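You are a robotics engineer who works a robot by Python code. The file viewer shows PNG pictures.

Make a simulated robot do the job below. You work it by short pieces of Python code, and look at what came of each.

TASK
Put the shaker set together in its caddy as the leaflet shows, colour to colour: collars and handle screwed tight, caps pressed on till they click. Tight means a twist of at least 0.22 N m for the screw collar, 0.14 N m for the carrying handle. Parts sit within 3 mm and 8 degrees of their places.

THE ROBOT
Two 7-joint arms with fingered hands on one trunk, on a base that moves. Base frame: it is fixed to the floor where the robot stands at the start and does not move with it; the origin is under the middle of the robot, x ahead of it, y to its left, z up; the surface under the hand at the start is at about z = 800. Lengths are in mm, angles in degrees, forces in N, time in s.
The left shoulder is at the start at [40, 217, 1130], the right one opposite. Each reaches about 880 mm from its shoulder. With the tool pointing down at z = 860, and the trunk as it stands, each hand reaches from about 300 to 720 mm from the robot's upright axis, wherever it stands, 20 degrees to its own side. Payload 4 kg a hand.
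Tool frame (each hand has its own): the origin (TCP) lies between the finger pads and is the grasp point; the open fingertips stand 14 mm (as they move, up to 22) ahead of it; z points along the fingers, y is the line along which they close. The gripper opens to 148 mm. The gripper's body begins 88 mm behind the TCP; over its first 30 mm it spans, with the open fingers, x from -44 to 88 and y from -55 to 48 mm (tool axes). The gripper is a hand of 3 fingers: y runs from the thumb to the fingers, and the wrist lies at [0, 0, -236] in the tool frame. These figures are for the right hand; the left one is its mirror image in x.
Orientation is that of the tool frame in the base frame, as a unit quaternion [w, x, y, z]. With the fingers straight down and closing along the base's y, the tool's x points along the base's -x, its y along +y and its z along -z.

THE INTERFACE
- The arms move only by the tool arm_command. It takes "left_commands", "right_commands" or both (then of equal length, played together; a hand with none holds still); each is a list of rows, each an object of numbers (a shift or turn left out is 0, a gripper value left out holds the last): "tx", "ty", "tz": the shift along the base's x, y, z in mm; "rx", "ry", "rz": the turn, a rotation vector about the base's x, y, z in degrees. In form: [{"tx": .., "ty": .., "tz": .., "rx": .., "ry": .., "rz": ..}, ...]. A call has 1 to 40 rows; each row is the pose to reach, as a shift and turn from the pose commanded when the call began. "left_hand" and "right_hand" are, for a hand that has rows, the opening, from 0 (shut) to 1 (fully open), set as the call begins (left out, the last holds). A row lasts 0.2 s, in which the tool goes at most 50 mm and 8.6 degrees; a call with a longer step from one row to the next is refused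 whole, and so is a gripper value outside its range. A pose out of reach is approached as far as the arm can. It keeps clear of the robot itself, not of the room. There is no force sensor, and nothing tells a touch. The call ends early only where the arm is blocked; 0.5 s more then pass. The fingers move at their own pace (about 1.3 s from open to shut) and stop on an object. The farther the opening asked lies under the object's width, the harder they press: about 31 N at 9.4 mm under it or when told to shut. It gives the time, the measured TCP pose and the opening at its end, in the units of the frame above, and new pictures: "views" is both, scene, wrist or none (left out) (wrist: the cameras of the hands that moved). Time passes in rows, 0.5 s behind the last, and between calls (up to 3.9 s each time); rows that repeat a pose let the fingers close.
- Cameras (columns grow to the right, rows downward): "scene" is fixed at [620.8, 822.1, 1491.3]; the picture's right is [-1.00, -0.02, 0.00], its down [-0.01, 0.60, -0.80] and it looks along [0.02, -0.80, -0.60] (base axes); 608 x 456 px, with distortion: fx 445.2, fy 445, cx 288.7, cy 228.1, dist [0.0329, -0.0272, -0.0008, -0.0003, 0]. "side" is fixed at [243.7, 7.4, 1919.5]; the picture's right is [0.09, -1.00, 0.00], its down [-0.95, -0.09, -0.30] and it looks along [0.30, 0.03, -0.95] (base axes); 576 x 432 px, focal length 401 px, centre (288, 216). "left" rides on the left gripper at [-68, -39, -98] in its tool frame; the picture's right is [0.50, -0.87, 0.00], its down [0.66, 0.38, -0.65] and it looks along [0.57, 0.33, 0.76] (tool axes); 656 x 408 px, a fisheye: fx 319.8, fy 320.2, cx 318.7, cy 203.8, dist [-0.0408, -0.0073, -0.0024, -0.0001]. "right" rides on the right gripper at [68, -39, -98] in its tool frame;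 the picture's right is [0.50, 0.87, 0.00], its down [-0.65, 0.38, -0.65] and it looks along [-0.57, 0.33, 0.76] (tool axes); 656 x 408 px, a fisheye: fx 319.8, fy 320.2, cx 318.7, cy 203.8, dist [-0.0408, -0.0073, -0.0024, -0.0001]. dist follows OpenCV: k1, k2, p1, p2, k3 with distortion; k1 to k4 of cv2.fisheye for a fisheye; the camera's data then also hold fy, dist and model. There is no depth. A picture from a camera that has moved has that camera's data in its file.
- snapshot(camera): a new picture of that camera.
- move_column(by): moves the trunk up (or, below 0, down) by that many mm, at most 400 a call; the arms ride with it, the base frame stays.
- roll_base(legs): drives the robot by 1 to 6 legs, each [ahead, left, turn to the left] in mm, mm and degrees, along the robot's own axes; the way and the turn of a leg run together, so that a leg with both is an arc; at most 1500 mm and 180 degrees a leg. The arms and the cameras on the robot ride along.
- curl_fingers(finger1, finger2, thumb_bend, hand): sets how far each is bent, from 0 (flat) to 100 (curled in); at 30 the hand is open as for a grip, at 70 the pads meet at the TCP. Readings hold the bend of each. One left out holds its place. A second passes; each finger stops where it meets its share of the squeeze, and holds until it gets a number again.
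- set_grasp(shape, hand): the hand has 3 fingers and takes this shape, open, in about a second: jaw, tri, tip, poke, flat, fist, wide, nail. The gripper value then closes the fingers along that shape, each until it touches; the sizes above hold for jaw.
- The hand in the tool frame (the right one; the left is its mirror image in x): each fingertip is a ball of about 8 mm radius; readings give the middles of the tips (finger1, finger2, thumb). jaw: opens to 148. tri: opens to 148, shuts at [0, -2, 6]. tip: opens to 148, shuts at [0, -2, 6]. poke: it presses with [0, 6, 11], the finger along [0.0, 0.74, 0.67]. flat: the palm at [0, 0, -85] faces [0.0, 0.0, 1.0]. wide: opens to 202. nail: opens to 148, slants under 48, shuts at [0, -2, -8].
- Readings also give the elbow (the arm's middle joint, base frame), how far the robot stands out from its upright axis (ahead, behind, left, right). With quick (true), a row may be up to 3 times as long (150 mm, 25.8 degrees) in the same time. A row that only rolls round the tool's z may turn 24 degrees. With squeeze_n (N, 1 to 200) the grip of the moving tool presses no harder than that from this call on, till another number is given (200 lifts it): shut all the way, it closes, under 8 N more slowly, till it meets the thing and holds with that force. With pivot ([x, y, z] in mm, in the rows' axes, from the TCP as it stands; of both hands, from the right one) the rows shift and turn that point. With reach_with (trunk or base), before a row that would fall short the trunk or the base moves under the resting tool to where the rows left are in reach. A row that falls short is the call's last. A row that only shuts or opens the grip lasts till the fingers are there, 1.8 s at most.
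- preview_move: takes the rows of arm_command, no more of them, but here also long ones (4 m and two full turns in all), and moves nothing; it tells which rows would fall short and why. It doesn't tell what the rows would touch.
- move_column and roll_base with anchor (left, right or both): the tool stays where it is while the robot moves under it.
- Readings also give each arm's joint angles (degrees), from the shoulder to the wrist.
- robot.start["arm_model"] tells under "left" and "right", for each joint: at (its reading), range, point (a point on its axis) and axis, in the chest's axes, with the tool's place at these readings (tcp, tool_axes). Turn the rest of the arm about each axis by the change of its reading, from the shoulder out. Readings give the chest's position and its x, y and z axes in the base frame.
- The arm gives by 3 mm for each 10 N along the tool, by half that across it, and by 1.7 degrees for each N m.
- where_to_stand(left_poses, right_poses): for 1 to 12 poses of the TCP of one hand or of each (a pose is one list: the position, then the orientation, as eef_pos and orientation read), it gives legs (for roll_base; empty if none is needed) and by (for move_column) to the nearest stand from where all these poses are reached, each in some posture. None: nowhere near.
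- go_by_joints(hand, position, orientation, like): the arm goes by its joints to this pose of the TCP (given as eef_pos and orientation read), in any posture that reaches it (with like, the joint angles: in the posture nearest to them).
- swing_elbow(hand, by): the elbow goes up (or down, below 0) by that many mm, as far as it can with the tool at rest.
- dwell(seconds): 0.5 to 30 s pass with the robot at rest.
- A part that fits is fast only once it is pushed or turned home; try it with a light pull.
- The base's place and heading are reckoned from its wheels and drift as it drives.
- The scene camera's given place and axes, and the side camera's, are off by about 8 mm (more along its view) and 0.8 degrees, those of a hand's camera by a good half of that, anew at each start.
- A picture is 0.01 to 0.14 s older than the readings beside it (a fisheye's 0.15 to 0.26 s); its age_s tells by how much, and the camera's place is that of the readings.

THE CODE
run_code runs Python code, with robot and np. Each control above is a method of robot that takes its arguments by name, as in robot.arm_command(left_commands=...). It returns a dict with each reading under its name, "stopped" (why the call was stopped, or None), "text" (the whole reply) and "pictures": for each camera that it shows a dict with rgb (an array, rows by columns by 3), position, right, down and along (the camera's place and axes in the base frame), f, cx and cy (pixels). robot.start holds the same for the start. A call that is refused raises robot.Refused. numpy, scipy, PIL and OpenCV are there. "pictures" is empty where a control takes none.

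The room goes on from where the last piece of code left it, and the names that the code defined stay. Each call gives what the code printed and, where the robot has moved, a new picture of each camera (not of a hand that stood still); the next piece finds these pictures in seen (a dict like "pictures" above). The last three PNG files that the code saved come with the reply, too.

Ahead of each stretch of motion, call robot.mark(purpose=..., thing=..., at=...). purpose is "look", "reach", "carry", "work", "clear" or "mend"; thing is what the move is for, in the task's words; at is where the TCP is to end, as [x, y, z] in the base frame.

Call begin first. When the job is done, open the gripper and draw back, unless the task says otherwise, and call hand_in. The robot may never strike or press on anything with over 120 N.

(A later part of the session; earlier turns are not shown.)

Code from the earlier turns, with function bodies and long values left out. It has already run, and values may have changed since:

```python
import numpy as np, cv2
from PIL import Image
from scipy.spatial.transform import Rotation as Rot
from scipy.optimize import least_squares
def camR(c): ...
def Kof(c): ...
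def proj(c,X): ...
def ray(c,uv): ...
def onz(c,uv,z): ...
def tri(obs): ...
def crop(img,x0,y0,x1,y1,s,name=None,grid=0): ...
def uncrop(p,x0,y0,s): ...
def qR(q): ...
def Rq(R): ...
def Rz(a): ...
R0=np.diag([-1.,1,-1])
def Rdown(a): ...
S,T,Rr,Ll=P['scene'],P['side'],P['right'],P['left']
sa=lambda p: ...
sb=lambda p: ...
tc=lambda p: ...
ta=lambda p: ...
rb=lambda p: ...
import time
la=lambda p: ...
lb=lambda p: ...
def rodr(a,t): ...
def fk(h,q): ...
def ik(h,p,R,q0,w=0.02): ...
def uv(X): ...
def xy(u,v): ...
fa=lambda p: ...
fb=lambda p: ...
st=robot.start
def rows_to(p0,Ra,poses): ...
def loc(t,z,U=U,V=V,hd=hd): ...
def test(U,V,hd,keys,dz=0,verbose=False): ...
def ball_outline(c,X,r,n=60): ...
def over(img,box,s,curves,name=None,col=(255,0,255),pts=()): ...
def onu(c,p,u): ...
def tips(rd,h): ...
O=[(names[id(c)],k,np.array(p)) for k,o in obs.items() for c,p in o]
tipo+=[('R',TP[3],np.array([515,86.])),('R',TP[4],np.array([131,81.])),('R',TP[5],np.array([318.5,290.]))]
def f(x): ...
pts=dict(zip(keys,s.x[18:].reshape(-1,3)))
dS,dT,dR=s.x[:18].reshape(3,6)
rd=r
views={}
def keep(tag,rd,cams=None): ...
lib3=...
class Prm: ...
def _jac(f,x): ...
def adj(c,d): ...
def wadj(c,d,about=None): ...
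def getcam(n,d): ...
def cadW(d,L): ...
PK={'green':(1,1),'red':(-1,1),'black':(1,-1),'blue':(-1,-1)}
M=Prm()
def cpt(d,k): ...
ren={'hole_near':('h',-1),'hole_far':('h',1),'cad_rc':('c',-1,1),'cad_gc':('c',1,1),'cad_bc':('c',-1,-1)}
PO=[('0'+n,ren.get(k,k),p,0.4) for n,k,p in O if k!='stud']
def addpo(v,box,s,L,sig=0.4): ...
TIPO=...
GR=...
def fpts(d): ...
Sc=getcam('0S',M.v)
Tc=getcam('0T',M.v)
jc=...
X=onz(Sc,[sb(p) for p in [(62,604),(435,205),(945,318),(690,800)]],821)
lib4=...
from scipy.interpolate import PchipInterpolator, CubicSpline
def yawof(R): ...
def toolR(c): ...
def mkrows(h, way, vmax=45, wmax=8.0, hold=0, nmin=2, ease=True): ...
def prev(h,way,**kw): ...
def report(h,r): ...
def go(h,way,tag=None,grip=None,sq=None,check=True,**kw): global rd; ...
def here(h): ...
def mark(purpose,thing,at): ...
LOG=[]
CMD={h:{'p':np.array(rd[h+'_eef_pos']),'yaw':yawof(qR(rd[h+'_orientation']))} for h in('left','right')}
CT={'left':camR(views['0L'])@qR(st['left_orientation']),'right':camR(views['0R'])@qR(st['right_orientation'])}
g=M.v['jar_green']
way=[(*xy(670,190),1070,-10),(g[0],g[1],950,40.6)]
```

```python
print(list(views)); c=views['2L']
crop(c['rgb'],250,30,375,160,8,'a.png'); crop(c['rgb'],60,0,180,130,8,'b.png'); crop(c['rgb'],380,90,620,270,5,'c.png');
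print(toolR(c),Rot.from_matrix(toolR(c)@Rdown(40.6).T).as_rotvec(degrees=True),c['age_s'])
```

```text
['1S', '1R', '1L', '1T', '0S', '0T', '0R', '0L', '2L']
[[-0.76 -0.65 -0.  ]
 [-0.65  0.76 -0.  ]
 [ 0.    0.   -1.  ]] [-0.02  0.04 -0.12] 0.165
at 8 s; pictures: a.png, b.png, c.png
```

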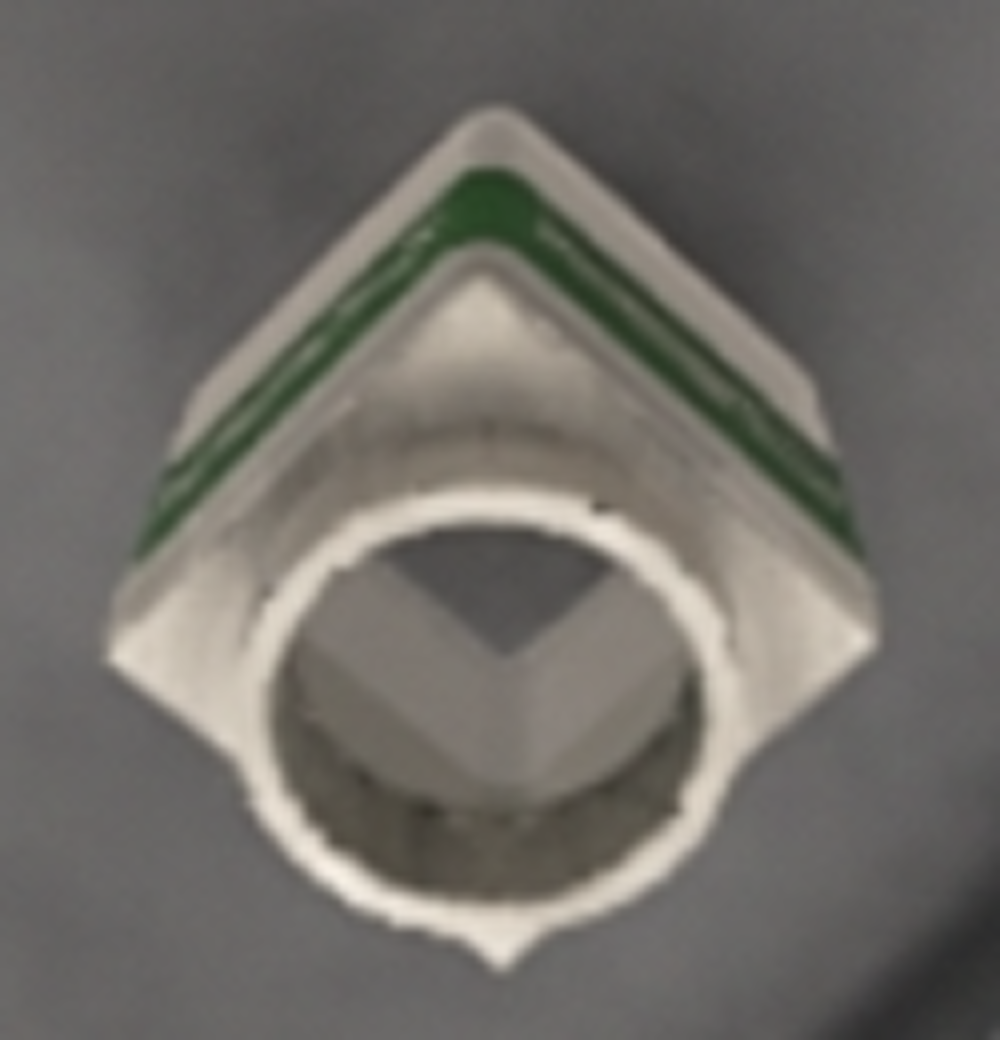

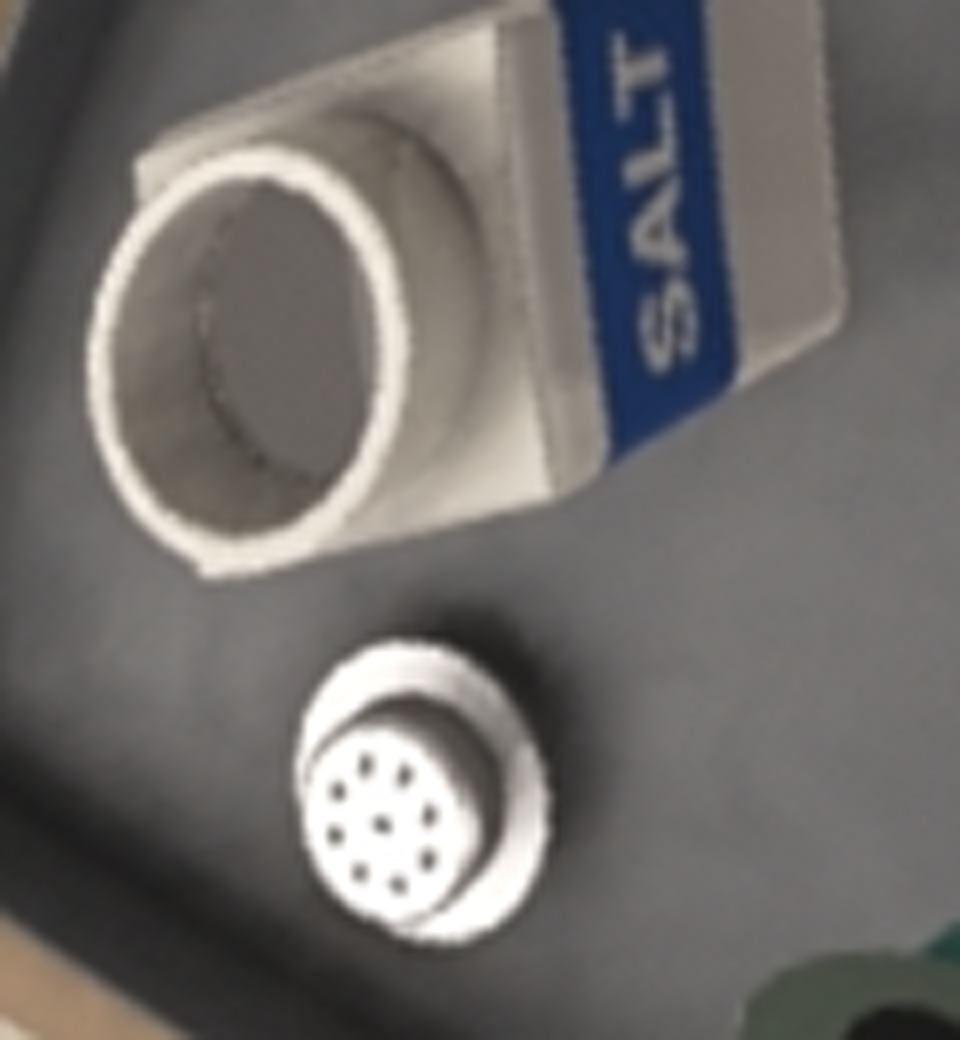

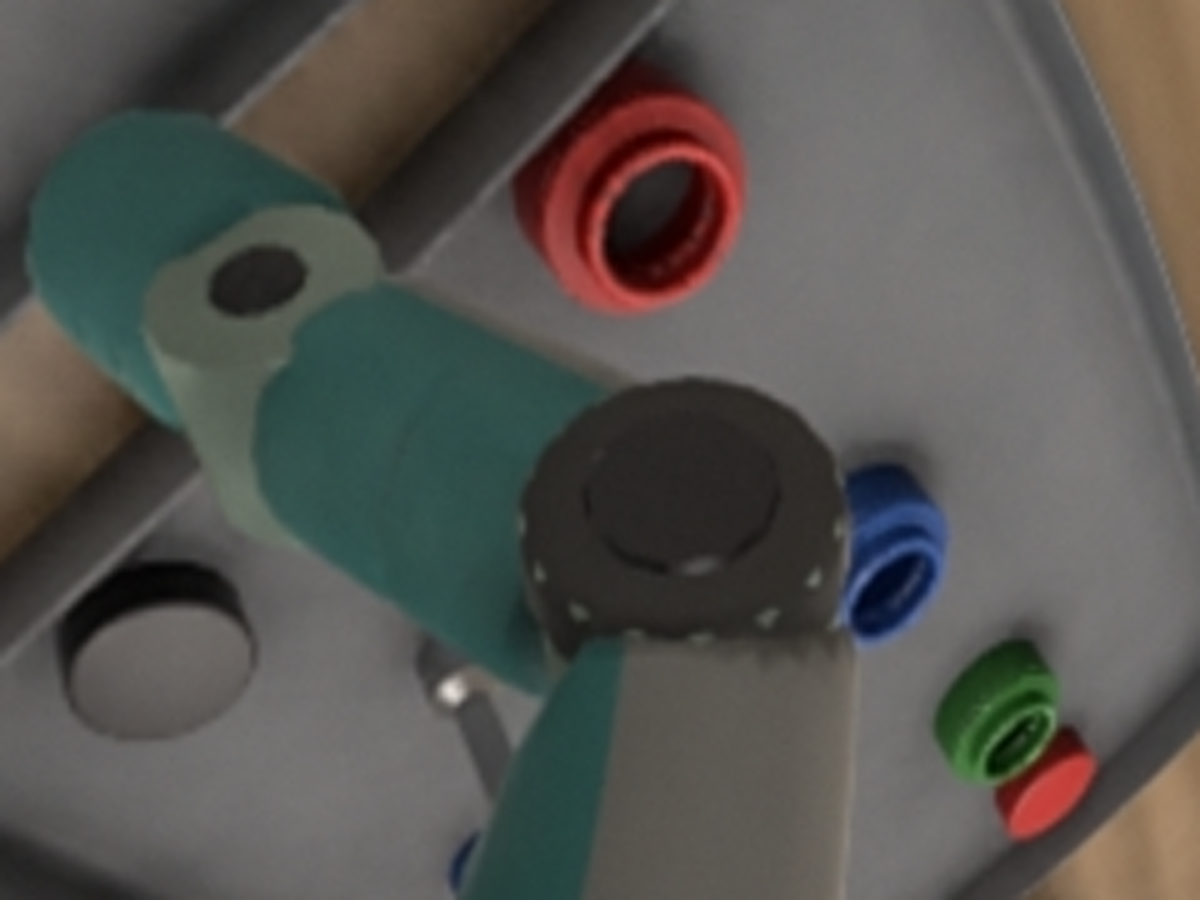

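```python
lib5=r'''
from scipy.ndimage import map_coordinates, gaussian_filter, gaussian_filter1d
def circ(r,z,n=48,a0=0,a1=360):
    t=np.radians(np.linspace(a0,a1,n,endpoint=False)); c,s=np.cos(t),np.sin(t)
    return np.c_[r*c,r*s,np.full(n,z)],np.c_[-s,c,0*c]
def seg(a,b,n=10,m=0.12):
    a=np.array(a,float); b=np.array(b,float); t=np.linspace(m,1-m,n)[:,None]
    return a+t*(b-a),np.tile((b-a)/np.linalg.norm(b-a),(n,1))
def sqr(hx,hy,z,n=10,c=(0,0),m=0.12):
    Pq=[(hx,-hy),(hx,hy),(-hx,hy),(-hx,-hy),(hx,-hy)]
    S_=[seg((c[0]+Pq[i][0],c[1]+Pq[i][1],z),(c[0]+Pq[i+1][0],c[1]+Pq[i+1][1],z),n,m) for i in range(4)]
    return np.vstack([s[0] for s in S_]),np.vstack([s[1] for s in S_])
def poseRt(p):
    return Rot.from_rotvec(np.radians([p[4],p[5],0])).as_matrix()@Rz(p[3]),p[:3]
# each shape: curves(d)-> {name:(pts,tangents,mode)} ; mode 'all' | 'front' (outer side faces the camera) | 'back'; inside(d,L)
def jar_c(d):
    rn,ri,hn,hs,hb,H,z1,z2,hl=d['jdim']
    return {'in':circ(ri,0)+('all',),'out':circ(rn,0)+('all',),'sh':sqr(hs,hs,-hn,8,m=.06)+('back',),'shf':sqr(hs,hs,-hn,8,m=.06)+('front',),'l1':sqr(hl,hl,-z1)+('front',),'l2':sqr(hl,hl,-z2)+('front',),'bot':sqr(hb,hb,-H)+('front',)}
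def jar_in(d,L):
    rn,ri,hn,hs,hb,H=d['jdim'][:6]; z=L[...,2]
    return ((z<0)&(z>-hn)&(np.hypot(L[...,0],L[...,1])<rn+.3))|((z<=-hn)&(z>-H)&(np.abs(L[...,:2]).max(-1)<hb+.3))
def cad_c(d):
    Hx,Hy,ax,ay,b,ho,dp,th=d['cdim']; tx,ty,to,hh=d['cdim2']; o={'top':sqr(Hx,Hy,0,20,m=.03)+('all',),'bot':sqr(Hx,Hy,-th,12)+('front',)}
    for k,(i,j) in PK.items():
        o['p'+k]=sqr(b,b,0,10,(i*ax,j*ay),m=.07)+('all',); o['t'+k]=sqr(tx,ty,0.2,4,(i*ax,j*to),m=.25)+('all',); o['f'+k]=sqr(b,b,-dp,6,(i*ax,j*ay))+('back',)
    for i in(-1,1): o['h%d'%i]=sqr(hh,hh,0,3,(i*ho,0),m=.3)+('all',)
    return o
def cad_in(d,L):
    Hx,Hy,ax,ay,b,ho,dp,th=d['cdim']; x,y,z=np.abs(L[...,0]),np.abs(L[...,1]),L[...,2]
    return (z<-.2)&(z>-th)&(x<Hx)&(y<Hy)&~((np.abs(x-ax)<b)&(np.abs(y-ay)<b)&(z>-dp-.1))
def cap_c(d):
    r,h=d['capdim']; return {'top':circ(r,0)+('all',),'bot':circ(r,-h)+('front',)}
def cap_in(d,L):
    r,h=d['capdim']; return (L[...,2]<-.1)&(L[...,2]>-h)&(np.hypot(L[...,0],L[...,1])<r)
def col_c(d):
    ri,rb,hb,ro,H=d['coldim']; return {'in':circ(ri,0)+('all',),'bead':circ(rb,0)+('all',),'sh':circ(ro,-hb)+('all',),'bot':circ(ro,-H)+('front',)}
def col_in(d,L):
    ri,rb,hb,ro,H=d['coldim']; z=L[...,2]; r=np.hypot(L[...,0],L[...,1]); return ((z<-.1)&(z>-hb)&(r<rb))|((z<=-hb-.1)&(z>-H)&(r<ro))
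def sv_c(d):
    rf,hf,rd_,hd_=d['svdim'][:4]; return {'fl':circ(rf,-hf)+('all',)}
def sv_in(d,L):
    rf,hf,rd_,hd_=d['svdim'][:4]; z=L[...,2]; r=np.hypot(L[...,0],L[...,1]); return ((z<0)&(z>-hf)&(r<rd_+.5))|((z<=-hf-.1)&(z>-hf-1)&(r<rf))
SH={'jar':(jar_c,jar_in),'cad':(cad_c,cad_in),'cap':(cap_c,cap_in),'col':(col_c,col_in),'sv':(sv_c,sv_in)}
def kind(o): return o.split(':')[0]
def fingermask(c):
    if 'fm' not in c:
        if c['cam'] in('left','right'):
            a=gaussian_filter(c['rgb'].astype(float),(1,1,0)); r,g,b=a[...,0],a[...,1],a[...,2]
            m=(g>1.25*r)&(b>1.12*r)&(b<1.1*g)&(b>0.72*g)&(g>28)
            m=cv2.morphologyEx(m.astype(np.uint8),cv2.MORPH_OPEN,np.ones((5,5),np.uint8))
            m=cv2.morphologyEx(m,cv2.MORPH_CLOSE,cv2.getStructuringElement(cv2.MORPH_ELLIPSE,(21,21)))
            yy,xx=np.mgrid[:m.shape[0],:m.shape[1]]; m|=(np.hypot(xx-c['cx'],yy-c['cy'])>315).astype(np.uint8)
            c['fm']=cv2.dilate(m,np.ones((5,5),np.uint8))>0
        else: c['fm']=np.zeros(c['rgb'].shape[:2],bool)
    return c['fm']
def visible(d,n,o,occ=(),only=None):
    c=getcam(n,d); R,t=poseRt(d[o]); out={}; fm=fingermask(views[n]); Hh,Ww=fm.shape
    for name,(L,Tg,mode) in SH[kind(o)][0](d).items():
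        if only and not any(name==a or (a.endswith('*') and name.startswith(a[:-1])) for a in only): continue
        X=L@R.T+t; v=c['position']-X; v/=np.linalg.norm(v,axis=1)[:,None]
        fr=((np.cross(Tg,[0,0,1])@R.T)*v).sum(1)
        ok=np.ones(len(X),bool) if mode=='all' else (fr>0.06 if mode=='front' else fr<-0.06)
        s=np.r_[np.arange(2.5,20,1.0),np.arange(20,130,2.)]; Y=X[:,None]+s[None,:,None]*v[:,None]
        for q in (o,)+tuple(a for a in occ if a!=o):
            Rq_,tq=poseRt(d[q]); ins=SH[kind(q)][1](d,(Y-tq)@Rq_)
            if q==o and mode=='front': continue
            ok&=~ins.any(1)
        p=proj(c,X); ok&=(p[:,0]>3)&(p[:,1]>3)&(p[:,0]<Ww-4)&(p[:,1]<Hh-4)&((X-c['position'])@c['along']>0)
        pi=np.clip(np.round(p).astype(int),0,[Ww-1,Hh-1]); ok&=~fm[pi[:,1],pi[:,0]]
        for poly in views[n].get('block',[]):
            ok&=np.array([cv2.pointPolygonTest(np.array(poly,np.float32),(float(a),float(b)),False)<0 for a,b in p])
        tt=proj(c,X+0.01*Tg@R.T)-p; tt/=np.linalg.norm(tt,axis=1)[:,None]+1e-12
        out[name]=(np.where(ok)[0],p,np.c_[tt[:,1],-tt[:,0]])
    return out
def edges(d,n,o,w=2.5,occ=(),only=None,gmin=6):
    c=views[n]
    if 'fl' not in c: c['fl']=gaussian_filter(c['rgb'].astype(float),(.5,.5,0))
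    res=[]
    for name,(idx,p,nn) in visible(d,n,o,occ,only).items():
        if not len(idx): continue
        p=p[idx]; nn=nn[idx]; s=np.arange(-w-1,w+1.01,0.1); tg_=np.c_[-nn[:,1],nn[:,0]]
        pr=0
        for a in(-1,0,1):
            Q=p[:,None]+s[None,:,None]*nn[:,None]+a*0.8*tg_[:,None]
            pr=pr+np.stack([map_coordinates(c['fl'][...,k],[Q[...,1],Q[...,0]],order=1,mode='nearest') for k in range(3)],-1)/3
        g=np.linalg.norm(gaussian_filter1d(pr,4,axis=1,order=1,mode='nearest'),axis=-1)*10/np.sqrt(3)
        pk=(g[:,1:-1]>g[:,:-2])&(g[:,1:-1]>=g[:,2:])&(np.abs(s[1:-1])<=w)&(g[:,1:-1]>gmin)
        sc=np.where(pk,np.sqrt(g[:,1:-1])*np.exp(-.5*(s[1:-1]/(0.7*w))**2),0); j=sc.argmax(1); ok=sc.max(1)>0
        if ok.any():
            jj=j+1; ii=np.arange(len(j)); a_,b_,c_=g[ii,jj-1],g[ii,jj],g[ii,jj+1]; ds=0.05*(a_-c_)/(a_-2*b_+c_-1e-9)
            res.append((name,idx[ok],(p+(s[jj]+ds)[:,None]*nn)[ok],nn[ok]))
    return res
E={}
def eres(d,keys,sig=0.6):
    C={};K={};r=[np.zeros(0)]
    for n,o in keys:
        if not E[n,o]: continue
        if n not in C: C[n]=getcam(n,d)
        k=kind(o)
        if k not in K: K[k]=SH[k][0](d)
        R,t=poseRt(d[o]); L=np.vstack([K[k][a][0][i] for a,i,m,nn in E[n,o]])
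        m=np.vstack([e[2] for e in E[n,o]]); nn=np.vstack([e[3] for e in E[n,o]])
        r.append(((proj(C[n],L@R.T+t)-m)*nn).sum(1)/sig)
    return np.concatenate(r)
def show(n,objs,s=None,name=None,pad=12,occ=None,box=None,d=None,meas=True,size=800):
    d=d or M.v; c=views[n]; Pp=[];Mm=[]
    for o in objs:
        for nm,(idx,p,nn) in visible(d,n,o,tuple(objs) if occ is None else occ).items(): Pp.append(p[idx])
        if meas: Mm+=[e[2] for e in E.get((n,o),[])]
    Pp=np.vstack(Pp); Hh,Ww=c['rgb'].shape[:2]
    if box is None:
        lo=np.maximum(Pp.min(0)-pad,0).astype(int); hi=np.minimum(Pp.max(0)+pad,[Ww,Hh]).astype(int); box=(lo[0],lo[1],hi[0],hi[1])
    s=s or max(1,min(10,int(size/max(box[2]-box[0],box[3]-box[1]))))
    im=crop(c['rgb'],*box,s).copy()
    for A,col,rr in((Pp,(255,0,255),2),(np.vstack(Mm) if Mm else [],(0,255,255),1)):
        for p in A:
            q=(p-box[:2]+.5)*s-.5; cv2.circle(im,(int(round(q[0]*8)),int(round(q[1]*8))),rr*8,col,-1,cv2.LINE_AA,3)
    if name: Image.fromarray(im).save(name)
    return im
def tile(ims,name,wmax=1600):
    rows=[[]]
    for im in ims:
        if rows[-1] and sum(i.shape[1] for i in rows[-1])+im.shape[1]>wmax: rows.append([])
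        rows[-1].append(im)
    W=max(sum(i.shape[1] for i in r) for r in rows); out=[]
    for r in rows:
        h=max(i.shape[0] for i in r); a=np.hstack([np.pad(i,((0,h-i.shape[0]),(0,0),(0,0))) for i in r]); out.append(np.pad(a,((0,0),(0,W-a.shape[1]),(0,0))))
    Image.fromarray(np.vstack(out)).save(name)
def addobj(o,p,yaw=0,sig=(50,50,50,30,.03,.03)): M.add(o,[p[0],p[1],p[2],yaw,0,0],sig)
def addview(n): M.add('w'+n,np.zeros(6),[.3,.3,.3,.06,.06,.06])
'''
open('lib5.py','w').write(lib5); exec(lib5)
M.add('jdim',[19,16.5,14,21.5,22.5,70,24,46,22.8],[2]*9); M.add('capdim',[21,11],[3,3]); M.add('coldim',[14,17,7,23,19],[3]*5); M.add('svdim',[19,8,12.5,8],[3]*4); M.add('cdim2',[18,4.5,82,4.5],[3]*4)
for k,y in(('green',55.6),('blue',7.9),('black',75),('red',66.7)): addobj('jar:'+k,M.v['jar_'+k],y)
for k in PK: addobj('cap:'+k,M.v['cap_'+k]); addobj('col:'+k,M.v['col_'+k])
addobj('cad:',M.v['cad'],M.v['cad'][3]); addview('2L')
tile([show('2L',['jar:green']),show('2L',['jar:blue']),show('2L',['col:red'],size=500),show('2L',['cap:black'],size=500)],'a.png')
tile([show('1R',['cad:']),show('1L',['col:green'],size=400),show('1S',['jar:blue'],size=600)],'b.png')
```

```text
at 8 s; pictures: a.png, b.png
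```

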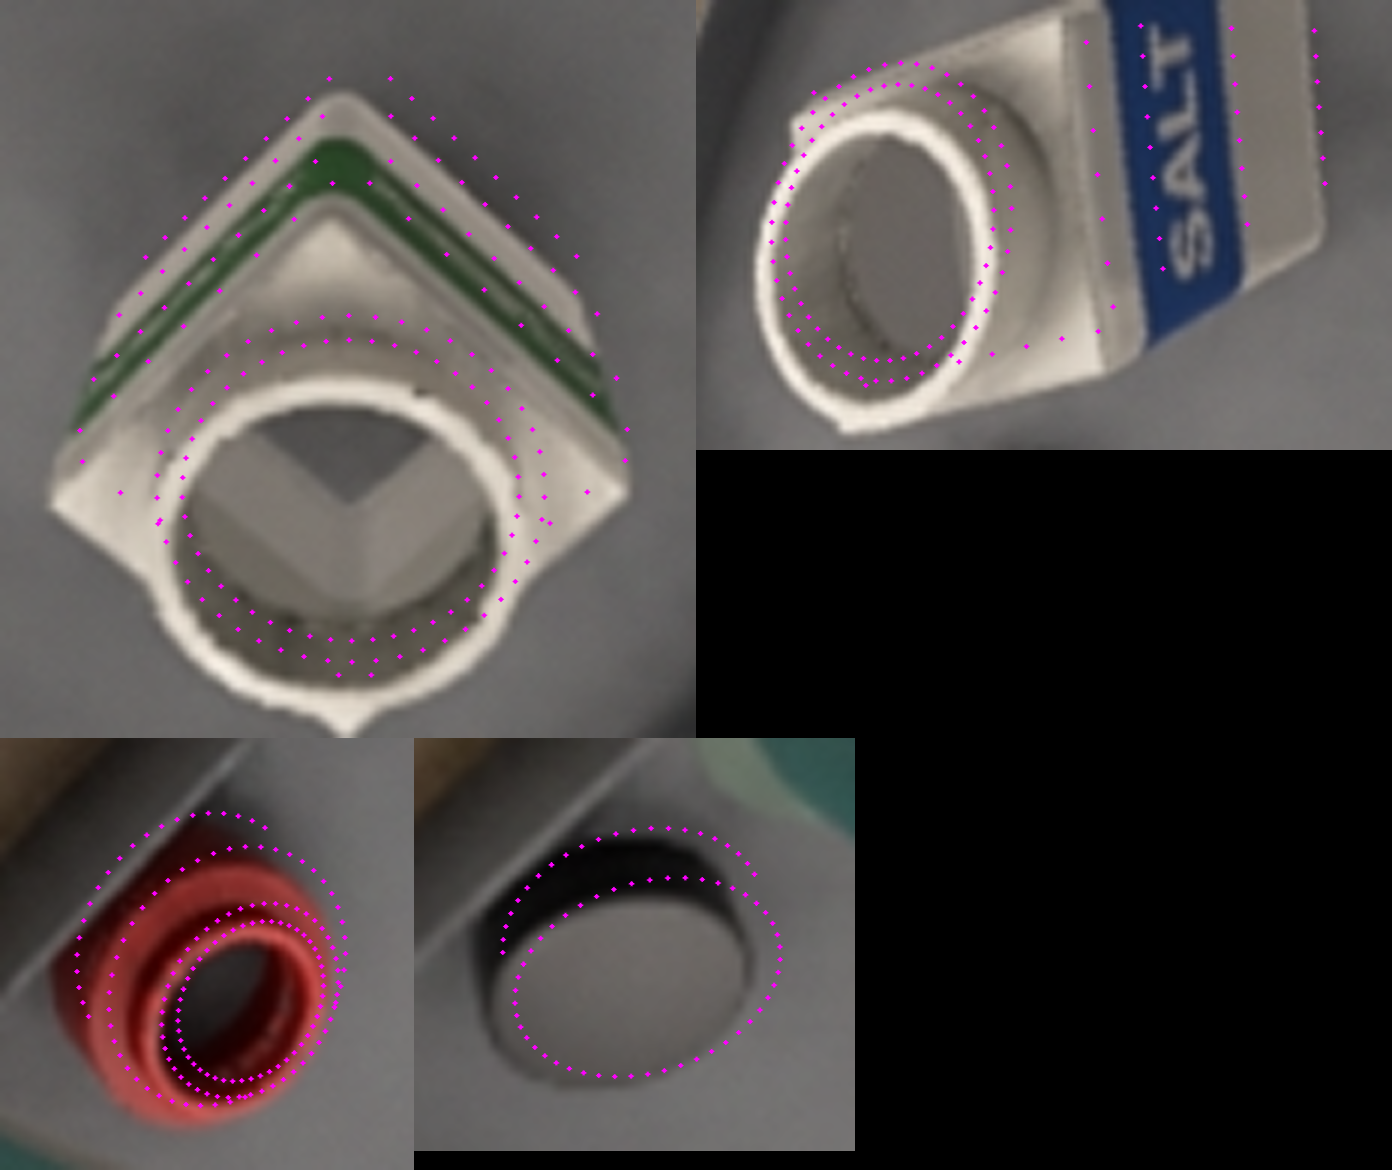

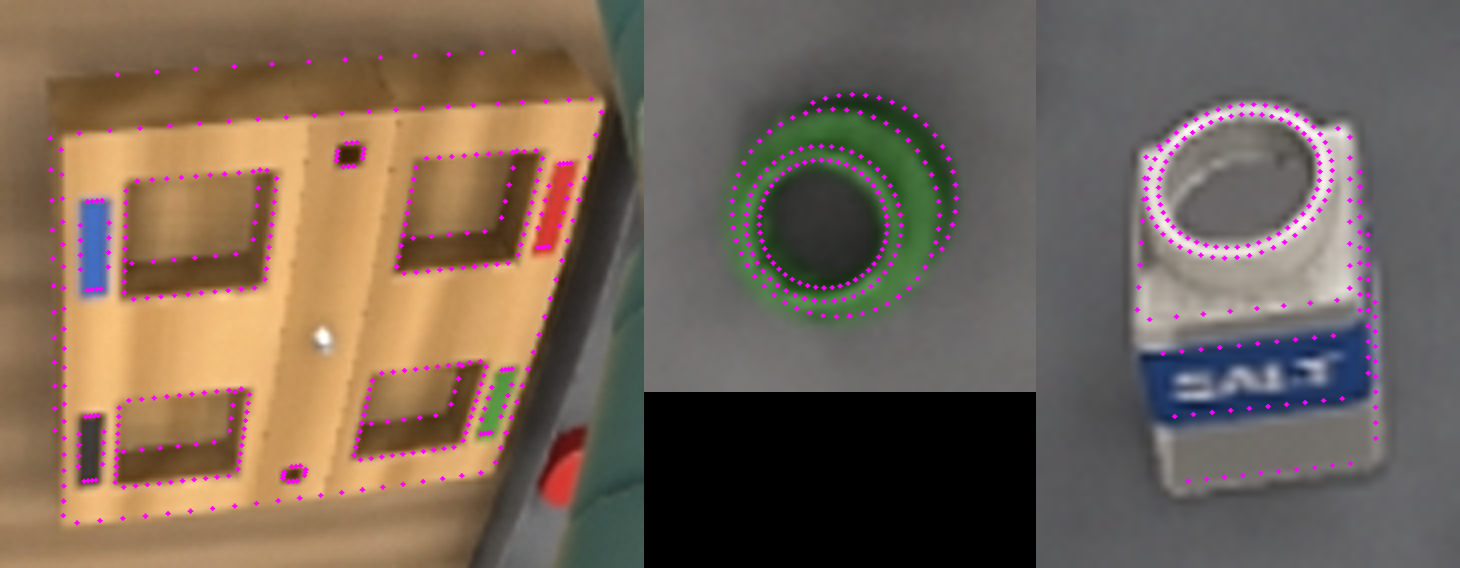

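```python
addpo('2L',(250,30),8,[('jar_green',(488,716))],.6); addpo('2L',(60,0),8,[('jar_blue',(244,360)),('sv1',(382,823))],.6)
addpo('2L',(380,90),5,[('col_red',(664,226)),('cap_black',(160,670)),('col_green',(1018,743)),('col_blue',(893,592)),('cap_red',(1047,793))],.6)
freeP=[k for k in M.v if ':' not in k and k not in('jdim','capdim','coldim','svdim','cdim2')]
M.solve(fpts,freeP,cov=True); print(M.cost)
for k in freeP: print(k,M.v[k],M.sd[k])
for o in list(M.v):
    if ':' in o: M.v[o][:3]=M.v[o.replace(':','_') if o!='cad:' else 'cad'][:3]
M.v['cad:'][3]=M.v['cad'][3]
M.v['jdim'][:]=[19,16.5,14,22,23,72,23,46,23.2]; M.v['capdim'][:]=[21,11]; M.v['cdim2'][:]=[20,4.5,82,4.5]
tile([show('2L',['jar:green']),show('2L',['jar:blue']),show('2L',['col:red'],size=500),show('2L',['cap:black'],size=500),show('1S',['jar:blue'],size=600)],'a.png')
```

```text
63.99489677698733
dscene [ 2.26  0.61  5.5  -0.01 -0.59  0.19] [2.51 2.55 2.76 0.14 0.14 0.14]
dside [-1.    0.5  19.19  0.58  0.    0.28] [3.35 3.67 1.96 0.19 0.17 0.11]
dright [0.87 3.78 6.03 0.04 0.02 0.68] [0.99 0.81 1.11 0.13 0.15 0.13]
dleft [ 2.97 -2.63  3.17  0.56 -0.24  0.25] [0.89 0.81 1.07 0.12 0.1  0.12]
w0R [-1.47  0.56  0.24  0.   -0.   -0.1 ] [0.91 0.96 0.46 0.05 0.05 0.15]
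w1R [-0.    0.07 -0.08 -0.01  0.01  0.02] [0.39 0.39 0.38 0.06 0.06 0.06]
w1L [ 0.07 -0.04 -0.02  0.02 -0.02 -0.  ] [0.39 0.39 0.39 0.06 0.06 0.05]
cad [ 409.87 -381.51  830.81  -22.94] [0.91 0.89 1.23 0.13]
cdim [91.37 91.76 48.   47.93 24.   75.58 17.68 29.92] [0.33 0.31 0.23 0.18 0.13 0.38 0.65 0.75]
jar_red [914.44 106.4  873.74] [1.4  1.48 1.29]
jar_black [838.02 207.63 873.81] [1.18 1.28 1.28]
jar_green [716.09 211.07 873.88] [0.84 0.81 1.26]
jar_blue [756.35 361.61 873.68] [0.95 1.17 1.26]
sv1 [684.53 391.17 816.06] [1.   1.23 1.51]
sv2 [867.99 362.02 815.9 ] [1.31 1.46 1.54]
sv3 [846.58 280.42 815.95] [1.27 1.39 1.54]
sv4 [970.4  270.61 815.9 ] [1.61 1.61 1.55]
sp1 [918.1  263.31 888.75] [1.46 1.56 1.89]
sp2 [863.11 157.34 888.33] [1.32 1.47 1.81]
sp1b [920.95 262.18 821.95] [1.55 1.61 2.1 ]
cap_red [ 586.7  -286.52  813.17] [1.03 0.87 1.16]
cap_green [ 470.29 -115.46  813.25] [0.71 0.76 1.16]
cap_blue [528.71 -62.64 813.23] [0.74 0.77 1.16]
cap_black [589.22  80.84 813.08] [0.76 0.88 1.15]
col_black [ 467.86 -218.42  822.7 ] [0.77 0.8  1.13]
col_green [ 614.3  -216.69  822.67] [0.96 0.83 1.13]
col_blue [ 655.18 -101.23  822.74] [0.9  0.82 1.12]
col_red [720.96  29.5  822.74] [0.87 0.93 1.12]
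knob [596.7    4.56 933.68] [0.76 0.89 1.12]
foot [596.78   4.93 807.1 ] [0.85 0.86 1.32]
w2L [ 0.08 -0.04  0.01 -0.01  0.    0.01] [0.3  0.3  0.29 0.06 0.06 0.05]
at 8 s; pictures: a.png
```

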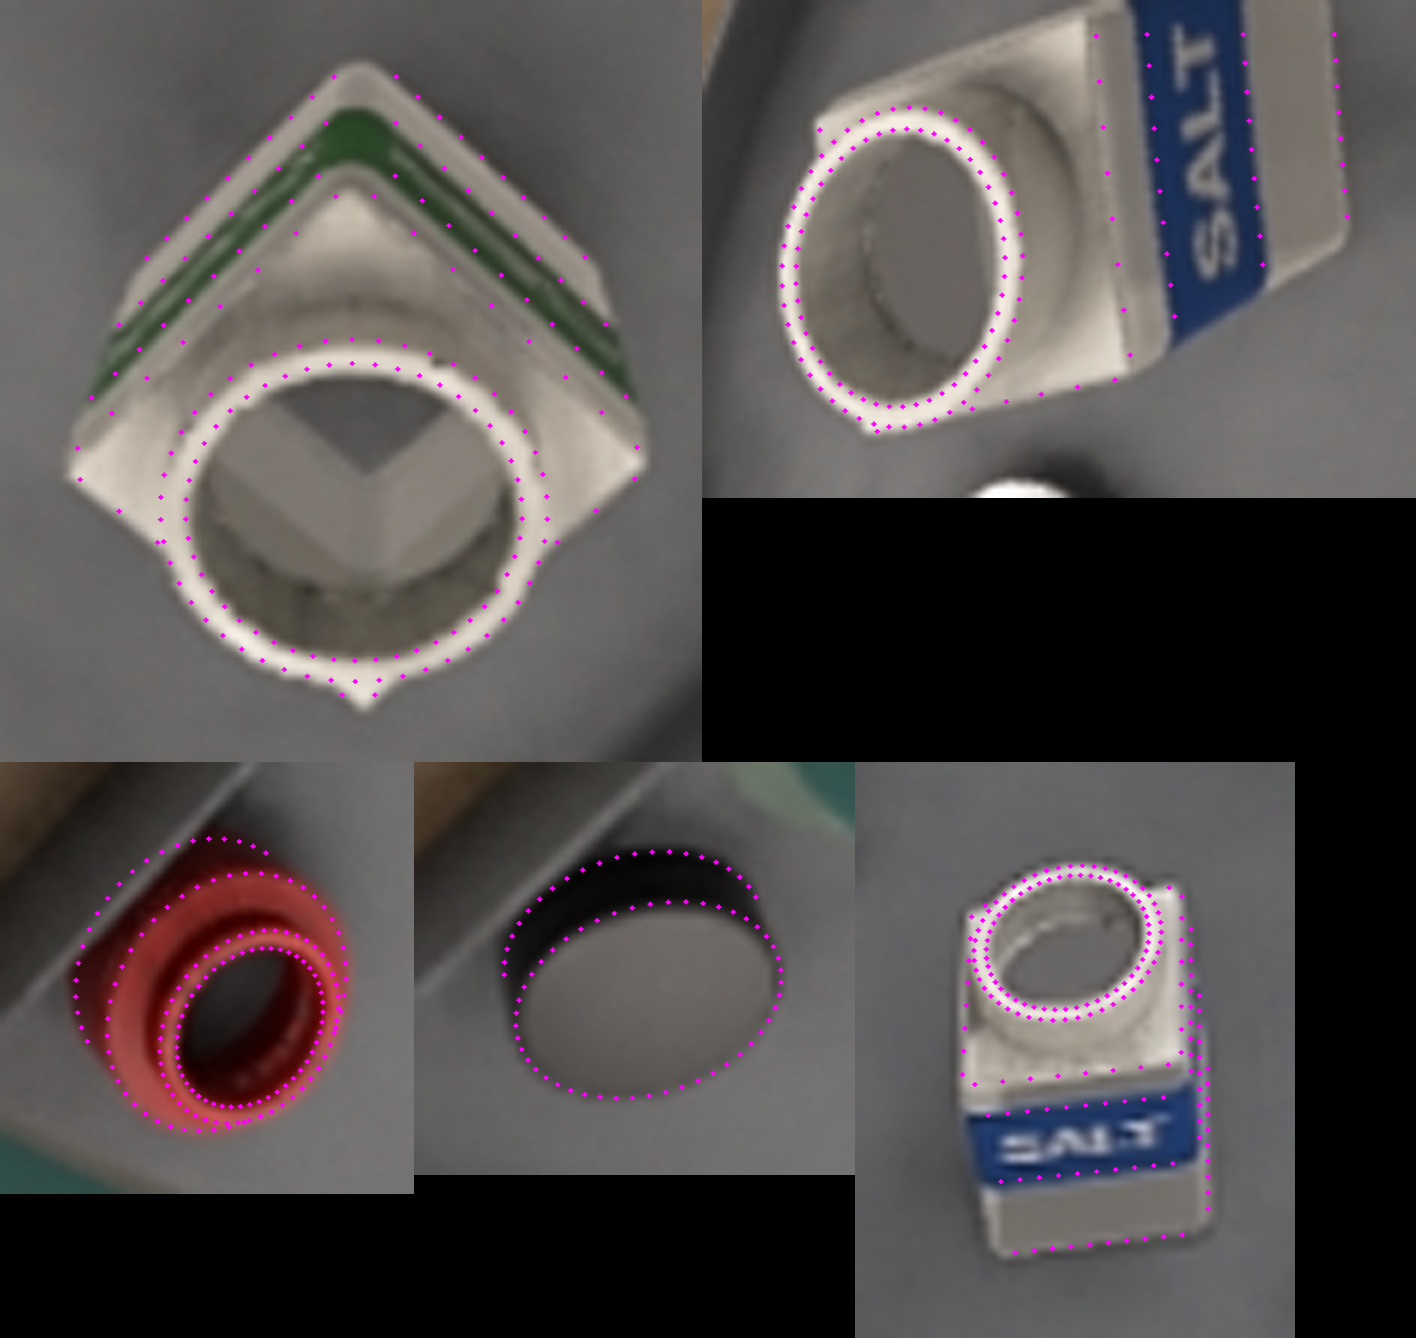

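```python
views['2T']=dict(seen['side'],cam='side'); views['2S']=dict(seen['scene'],cam='scene')
J=['jar:'+k for k in PK]; CP=['cap:'+k for k in PK]; CL=['col:'+k for k in PK]
use={'0S':J+CP+CL,'2S':['cad:'],'1T':J,'2T':CP+CL+['cad:'],'0R':CP+CL+['cad:'],'1R':['cad:'],'1L':CP+CL+['cad:','jar:green'],'2L':['jar:green','jar:blue','col:red','cap:black','col:green']}
views['1R']['block']=[[(508,130),(560,130),(560,300),(490,300),(507,200),(512,165)]]
M.add('floor',802.5)
PO=[o for o in PO if isinstance(o[1],str) and o[1][:2] in('sv','sp','kn','fo')]
GR=[['sv1','sv2','sv3','sv4']]
ONTRAY=J+CP+CL
def ties(d):
    r=[]
    for o in ONTRAY:
        h={'jar':d['jdim'][5],'cap':d['capdim'][1],'col':d['coldim'][4]}[kind(o)]
        r.append((d[o][2]-h-d['floor'][0])/0.1)
    r.append((d['floor'][0]-2.5-(d['cad:'][2]-d['cdim'][7]))/1.0)
    return np.array(r)
def fall(d): return np.concatenate([fpts(d),eres(d,list(E),0.8),ties(d)])
def remeasure(w):
    for n,L in use.items():
        for o in L: E[n,o]=edges(M.v,n,o,w,occ=[q for q in L if kind(q) in('jar','cad')])
free=['dscene','dside','dright','dleft','w0R','w1R','w1L','w2L','cdim','cdim2','jdim','capdim','coldim','floor','cad:']+ONTRAY+['sv1','sv2','sv3','sv4','sp1','sp2','sp1b','knob','foot']
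t0=time.time()
for w in(2.0,1.5):
    remeasure(w); M.solve(fall,free,loss='cauchy',cov=True,max_nfev=12); print(M.cost,len(eres(M.v,list(E))),time.time()-t0)
for k in free: print(k,M.v[k],M.sd[k])
tile([show('2L',['jar:green']),show('2L',['jar:blue']),show('2L',['col:red'],size=500),show('2L',['cap:black'],size=500),show('0S',['jar:blue'],size=600)],'a.png')
```

```text
990.5706547259822 7221 56.89577341079712
802.2382894975786 7178 107.23581051826477
dscene [ 2.28  0.84  5.78 -0.07 -0.61  0.17] [1.62 1.34 1.94 0.06 0.09 0.08]
dside [-1.44  0.66 19.03  0.55 -0.03  0.26] [2.19 2.42 1.7  0.12 0.11 0.09]
dright [1.88 3.79 4.87 0.03 0.06 0.62] [0.98 0.83 1.1  0.08 0.11 0.11]
dleft [ 2.36 -2.35  2.76  0.61 -0.33  0.16] [0.79 0.76 0.95 0.07 0.08 0.09]
w0R [-0.6  -0.12  0.26  0.01 -0.01 -0.02] [0.81 0.81 0.43 0.05 0.05 0.12]
w1R [ 0.01  0.09 -0.13 -0.01  0.03  0.01] [0.39 0.39 0.37 0.06 0.05 0.06]
w1L [ 0.06 -0.03  0.1   0.01  0.01 -0.02] [0.38 0.39 0.35 0.06 0.06 0.05]
w2L [ 0.05 -0.04 -0.06  0.01  0.01  0.03] [0.3  0.3  0.28 0.06 0.06 0.05]
cdim [91.78 91.62 47.7  47.71 24.08 75.88 19.16 29.23] [0.22 0.21 0.12 0.13 0.08 0.29 0.31 0.8 ]
cdim2 [19.81  4.8  81.74  4.48] [0.16 0.14 0.21 0.17]
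jdim [18.9  15.77 15.24 22.36 23.05 71.89 21.67 47.34 23.11] [0.07 0.06 0.22 0.11 0.15 0.31 0.34 0.37 0.15]
capdim [21.02 12.59] [0.37 0.19]
coldim [14.15 14.99  7.09 23.64 20.91] [0.37 0.39 0.15 0.61 0.17]
floor [802.92] [1.02]
cad: [ 409.38 -381.05  832.06  -23.12    0.01   -0.01] [0.81 0.77 1.04 0.11 0.03 0.03]
jar:green [715.78 211.33 875.19  56.95  -0.    -0.  ] [0.65 0.71 1.   0.32 0.03 0.03]
jar:red [914.42 105.44 874.82  65.82  -0.     0.  ] [0.97 0.96 1.01 0.95 0.03 0.03]
jar:black [837.36 207.13 874.82  75.88  -0.     0.  ] [0.83 0.9  1.01 0.83 0.03 0.03]
jar:blue [756.21 361.55 874.8    9.22   0.     0.  ] [0.79 0.93 1.   0.49 0.03 0.03]
cap:green [ 469.72 -115.59  815.52   -2.12   -0.     -0.  ] [0.5  0.53 1.02 5.82 0.03 0.03]
cap:red [ 586.67 -286.65  815.48    2.97   -0.     -0.  ] [0.8  0.69 1.02 8.52 0.03 0.03]
cap:black [589.67  81.6  815.48   0.64   0.    -0.  ] [ 0.49  0.52  1.02 27.71  0.03  0.03]
cap:blue [528.59 -62.45 815.46  -1.33   0.    -0.  ] [0.5  0.51 1.02 5.4  0.03 0.03]
col:green [ 614.59 -216.05  824.     -0.73    0.      0.  ] [0.73 0.63 1.02 8.28 0.03 0.03]
col:red [721.04  29.8  823.83   1.59   0.    -0.  ] [0.66 0.64 1.01 7.99 0.03 0.03]
col:black [ 468.04 -217.72  824.9     3.83   -0.     -0.  ] [ 0.61  0.6   1.03 25.36  0.03  0.03]
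col:blue [ 655.44 -100.89  823.84    0.29    0.      0.  ] [0.66 0.59 1.01 7.52 0.03 0.03]
sv1 [684.31 390.76 816.71] [0.91 1.26 1.31]
sv2 [867.75 361.49 816.65] [1.15 1.3  1.31]
sv3 [846.35 279.84 816.67] [1.12 1.26 1.31]
sv4 [970.07 270.01 816.62] [1.35 1.51 1.32]
sp1 [917.77 262.82 889.57] [1.28 1.41 1.63]
sp2 [862.77 156.91 889.18] [1.22 1.37 1.66]
sp1b [920.6  261.65 822.85] [1.33 1.46 1.81]
knob [596.47   4.39 934.6 ] [0.69 0.83 1.1 ]
foot [596.44   4.68 808.14] [0.76 0.81 1.26]
at 8 s; pictures: a.png
```

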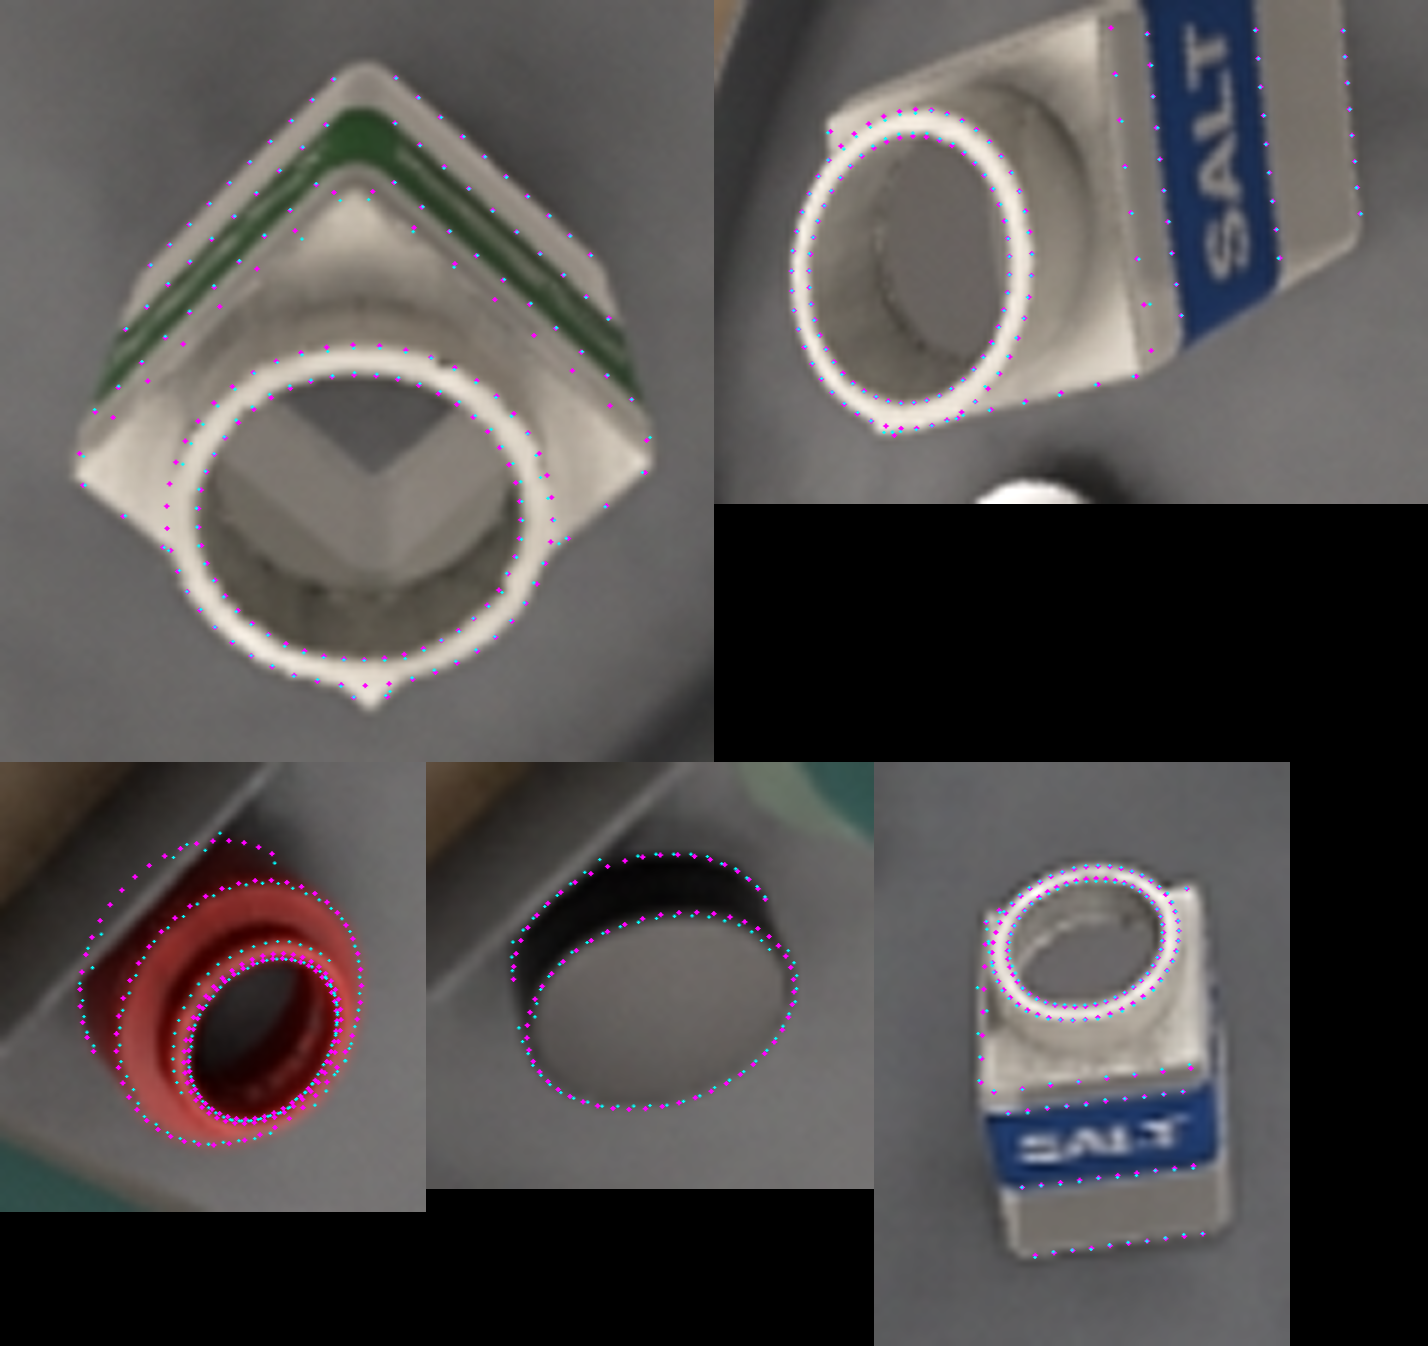

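```python
lib6=r'''
DIM={'jar':['jdim'],'cad':['cdim','cdim2'],'cap':['capdim'],'col':['coldim'],'sv':['svdim']}
def eblock(n,o,sig):
    e=E[n,o]; k=kind(o); m=np.vstack([a[2] for a in e]); nn=np.vstack([a[3] for a in e]); cache={}
    def f(d):
        key=b''.join(d[q].tobytes() for q in DIM[k])
        if key not in cache:
            K=SH[k][0](d); cache[key]=np.vstack([K[a][0][i] for a,i,_,_ in e])
        R,t=poseRt(d[o]); return ((proj(getcam(n,d),cache[key]@R.T+t)-m)*nn).sum(1)/sig
    return f,[o,'d'+views[n]['cam'],'w'+n]+DIM[k],True
def gn(blocks,free,it=8,verbose=False):
    free=[k for k in dict.fromkeys(free) if k in M.v]; off={}; N=0
    for k in free: off[k]=N; N+=len(M.v[k])
    for _ in range(it):
        Hm=np.eye(N)*1e-6; g=np.zeros(N); cost=0
        for f,deps,rob in blocks:
            dp=[k for k in dict.fromkeys(deps) if k in off]
            if not dp: continue
            r=f(M.v); cols=[];ix=[]
            for k in dp:
                for i in range(len(M.v[k])):
                    d=dict(M.v); x=M.v[k].copy(); x[i]+=1e-4; d[k]=x; cols.append((f(d)-r)/1e-4); ix.append(off[k]+i)
            Jm=np.array(cols).T; w=1/(1+(r*1.5)**2) if rob else np.ones(len(r)); cost+=(w*r*r).sum()
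            Hm[np.ix_(ix,ix)]+=Jm.T@(Jm*w[:,None]); g[ix]+=Jm.T@(w*r)
        for k in free:
            if k in M.prior:
                mu,sg=M.prior[k]; i=np.arange(off[k],off[k]+len(M.v[k])); Hm[i,i]+=1/sg**2; g[i]+=(M.v[k]-mu)/sg**2
        dx=-np.linalg.solve(Hm,g)
        for k in free: M.v[k]=M.v[k]+dx[off[k]:off[k]+len(M.v[k])]
        if np.abs(dx).max()<0.004: break
    sd=np.sqrt(np.diag(np.linalg.inv(Hm))); M.sd={k:sd[off[k]:off[k]+len(M.v[k])] for k in free}
    return cost
def pblocks():
    B=[]
    for n,k,p,s in PO: B.append((lambda d,n=n,k=k,p=p,s=s:(proj(getcam(n,d),d[k])[0]-p)/s,[k,'d'+views[n]['cam'],'w'+n],False))
    for n,i,p in TIPO: B.append((lambda d,n=n,i=i,p=p:(proj(adj(views[n],d['d'+views[n]['cam']]),tips(views[n]['rd'],views[n]['cam'])[i])[0]-p)/3,['d'+views[n]['cam']],False))
    for n,Y,p in tipo:
        if n!='R': B.append((lambda d,n=n,Y=Y,p=p:(proj(getcam('0'+n,d),Y)[0]-p)/2,['d'+views['0'+n]['cam']],False))
    for g in GR: B.append((lambda d,g=g:np.diff([d[k][2] for k in g])/.3,g,False))
    return B
def hgt(d,o): return {'jar':lambda:d['jdim'][5],'cap':lambda:d['capdim'][1],'col':lambda:d['coldim'][4]}[kind(o)]()
def tblocks():
    B=[(lambda d,o=o:np.array([(d[o][2]-hgt(d,o)-d['floor'][0])/.1]),[o,'floor']+DIM[kind(o)],False) for o in ONTRAY]
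    B.append((lambda d:np.array([(d['floor'][0]-2.5-(d['cad:'][2]-d['cdim'][7]))/1.]),['floor','cad:','cdim'],False))
    return B+XB
XB=[]
def esig(n): return 0.8 if views[n]['cam'] in('left','right') else 1.2
def ba(ws=(1.5,),extra=(),re=None):
    for w in ws:
        for n,L in use.items():
            if re is None or n in re:
                for o in L: E[n,o]=edges(M.v,n,o,w,occ=[q for q in L if kind(q) in('jar','cad')],only=ONLY.get((n,o)))
        B=[eblock(n,o,esig(n)) for n,L in use.items() for o in L if E[n,o]]+pblocks()+tblocks()
        fr=[k for b in B for k in b[1]]
        c=gn(B,fr,6)
    return c
ONLY={}
def pr(*ks):
    for k in ks: print(k,M.v[k],M.sd.get(k))
def fit(n,o,ws=(3,2,1.2),occ=(),only=None,also=()):
    for w in ws:
        E[n,o]=edges(M.v,n,o,w,occ=occ,only=only); b=eblock(n,o,.8); gn([b],[o]+list(also),10)
    r=b[0](M.v)*.8; print('fit',n,o,M.v[o],'sd',M.sd[o],'n',len(r),'mad %.2f'%np.median(np.abs(r)))
def intool(n,X):
    c=views[n]; return toolR(c).T@(np.array(X)[:3]-np.array(c['rd'][c['cam']+'_eef_pos']))
'''
open('lib6.py','w').write(lib6); exec(lib6)
M.v['coldim'][:]=[14,17,7,23.5,21]
for o in CP+CL: M.v[o][3]=0; M.prior[o][1][3]=0.001
for n in('0S','2T'):
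    for o in CL: ONLY[n,o]=['sh','bot']
t0=time.time(); print(ba((1.5,1.2)),time.time()-t0)
pr('dleft','dright','w1L','w2L','cdim','jdim','capdim','coldim','floor','cad:',*ONTRAY)
```

```text
499.6720882647395 9.846008062362671
dleft [ 2.16 -3.28  2.97  0.73 -0.35  0.18] [0.71 0.65 0.85 0.07 0.08 0.09]
dright [ 0.81  3.59  5.79  0.07 -0.09  0.6 ] [0.8  0.68 0.92 0.08 0.11 0.1 ]
w1L [ 0.19 -0.23 -0.01  0.02  0.01 -0.03] [0.38 0.38 0.35 0.06 0.06 0.05]
w2L [ 0.03 -0.03 -0.    0.01  0.    0.04] [0.3  0.3  0.28 0.06 0.06 0.05]
cdim [91.69 91.64 47.61 47.68 24.02 75.82 19.04 30.95] [0.24 0.22 0.13 0.14 0.09 0.32 0.34 0.71]
jdim [18.85 15.82 15.17 22.36 22.96 71.7  21.34 46.74 23.18] [0.08 0.07 0.26 0.13 0.17 0.3  0.38 0.43 0.16]
capdim [20.84 12.48] [0.07 0.2 ]
coldim [13.97 17.49  7.39 23.34 21.52] [0.07 0.1  0.17 0.07 0.19]
floor [802.9] [0.85]
cad: [ 409.59 -380.95  831.79  -23.1     0.     -0.01] [0.72 0.69 0.89 0.1  0.03 0.03]
jar:green [715.97 211.51 874.66  56.94  -0.    -0.  ] [0.62 0.64 0.84 0.33 0.03 0.03]
jar:red [914.06 105.46 874.6   65.66  -0.     0.  ] [0.94 0.92 0.85 1.4  0.03 0.03]
jar:black [837.26 207.15 874.6   75.77  -0.    -0.  ] [0.82 0.84 0.85 1.23 0.03 0.03]
jar:blue [756.41 361.38 874.57   9.22  -0.     0.  ] [0.77 0.83 0.84 0.55 0.03 0.03]
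cap:green [ 469.92 -115.44  815.37    0.     -0.     -0.  ] [0.46 0.51 0.85 0.   0.03 0.03]
cap:red [ 586.65 -286.47  815.36   -0.     -0.     -0.  ] [0.7  0.65 0.85 0.   0.03 0.03]
cap:black [589.93  81.83 815.34  -0.    -0.    -0.  ] [0.47 0.5  0.85 0.   0.03 0.03]
cap:blue [528.81 -62.28 815.35   0.    -0.     0.  ] [0.46 0.5  0.85 0.   0.03 0.03]
col:green [ 614.58 -215.69  824.44   -0.      0.     -0.  ] [0.64 0.6  0.84 0.   0.03 0.03]
col:red [721.45  30.56 824.43  -0.     0.    -0.  ] [0.59 0.6  0.83 0.   0.03 0.03]
col:black [ 468.38 -217.19  824.45   -0.     -0.     -0.  ] [0.54 0.56 0.84 0.   0.03 0.03]
col:blue [ 655.5 -100.6  824.4   -0.    -0.    -0. ] [0.59 0.57 0.84 0.   0.03 0.03]
at 8 s; pictures: none, as the robot has not moved
```

```python
def off(h): return np.array(rd[h+'_eef_pos'])-CMD[h]['p']
g=M.v['jar:green']; tgt=np.array([g[0],g[1],875.5])-off('left')
way=[(tgt[0],tgt[1],915,40.6),(*tgt,40.6)]
mark('reach','green jar',[g[0],g[1],875.5])
go('left',way,tag='3',vmax=30);
addview('3L'); show('3L',['jar:green'],name='a.png',box=(180,70,450,300),s=4);
```

```text
t 9.1 stop None pos [716.8 212.  873.8] err [1.08 1.2  0.5 ] rot err [ 0.03  0.25 -0.1 ] yaw 40.6 gap 67.8
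   q [111.0, 121.1, -103.9, 127.9, -139.3, 124.3, -24.9] tips [[-36.8, 20.8, 6.5], [36.4, 20.6, 6.0], [0.2, -42.4, 5.1]] elbow [585.5, 458.9, 1066.0] chest z 1131.4
at 9 s; pictures: scene, left, side, a.png
```

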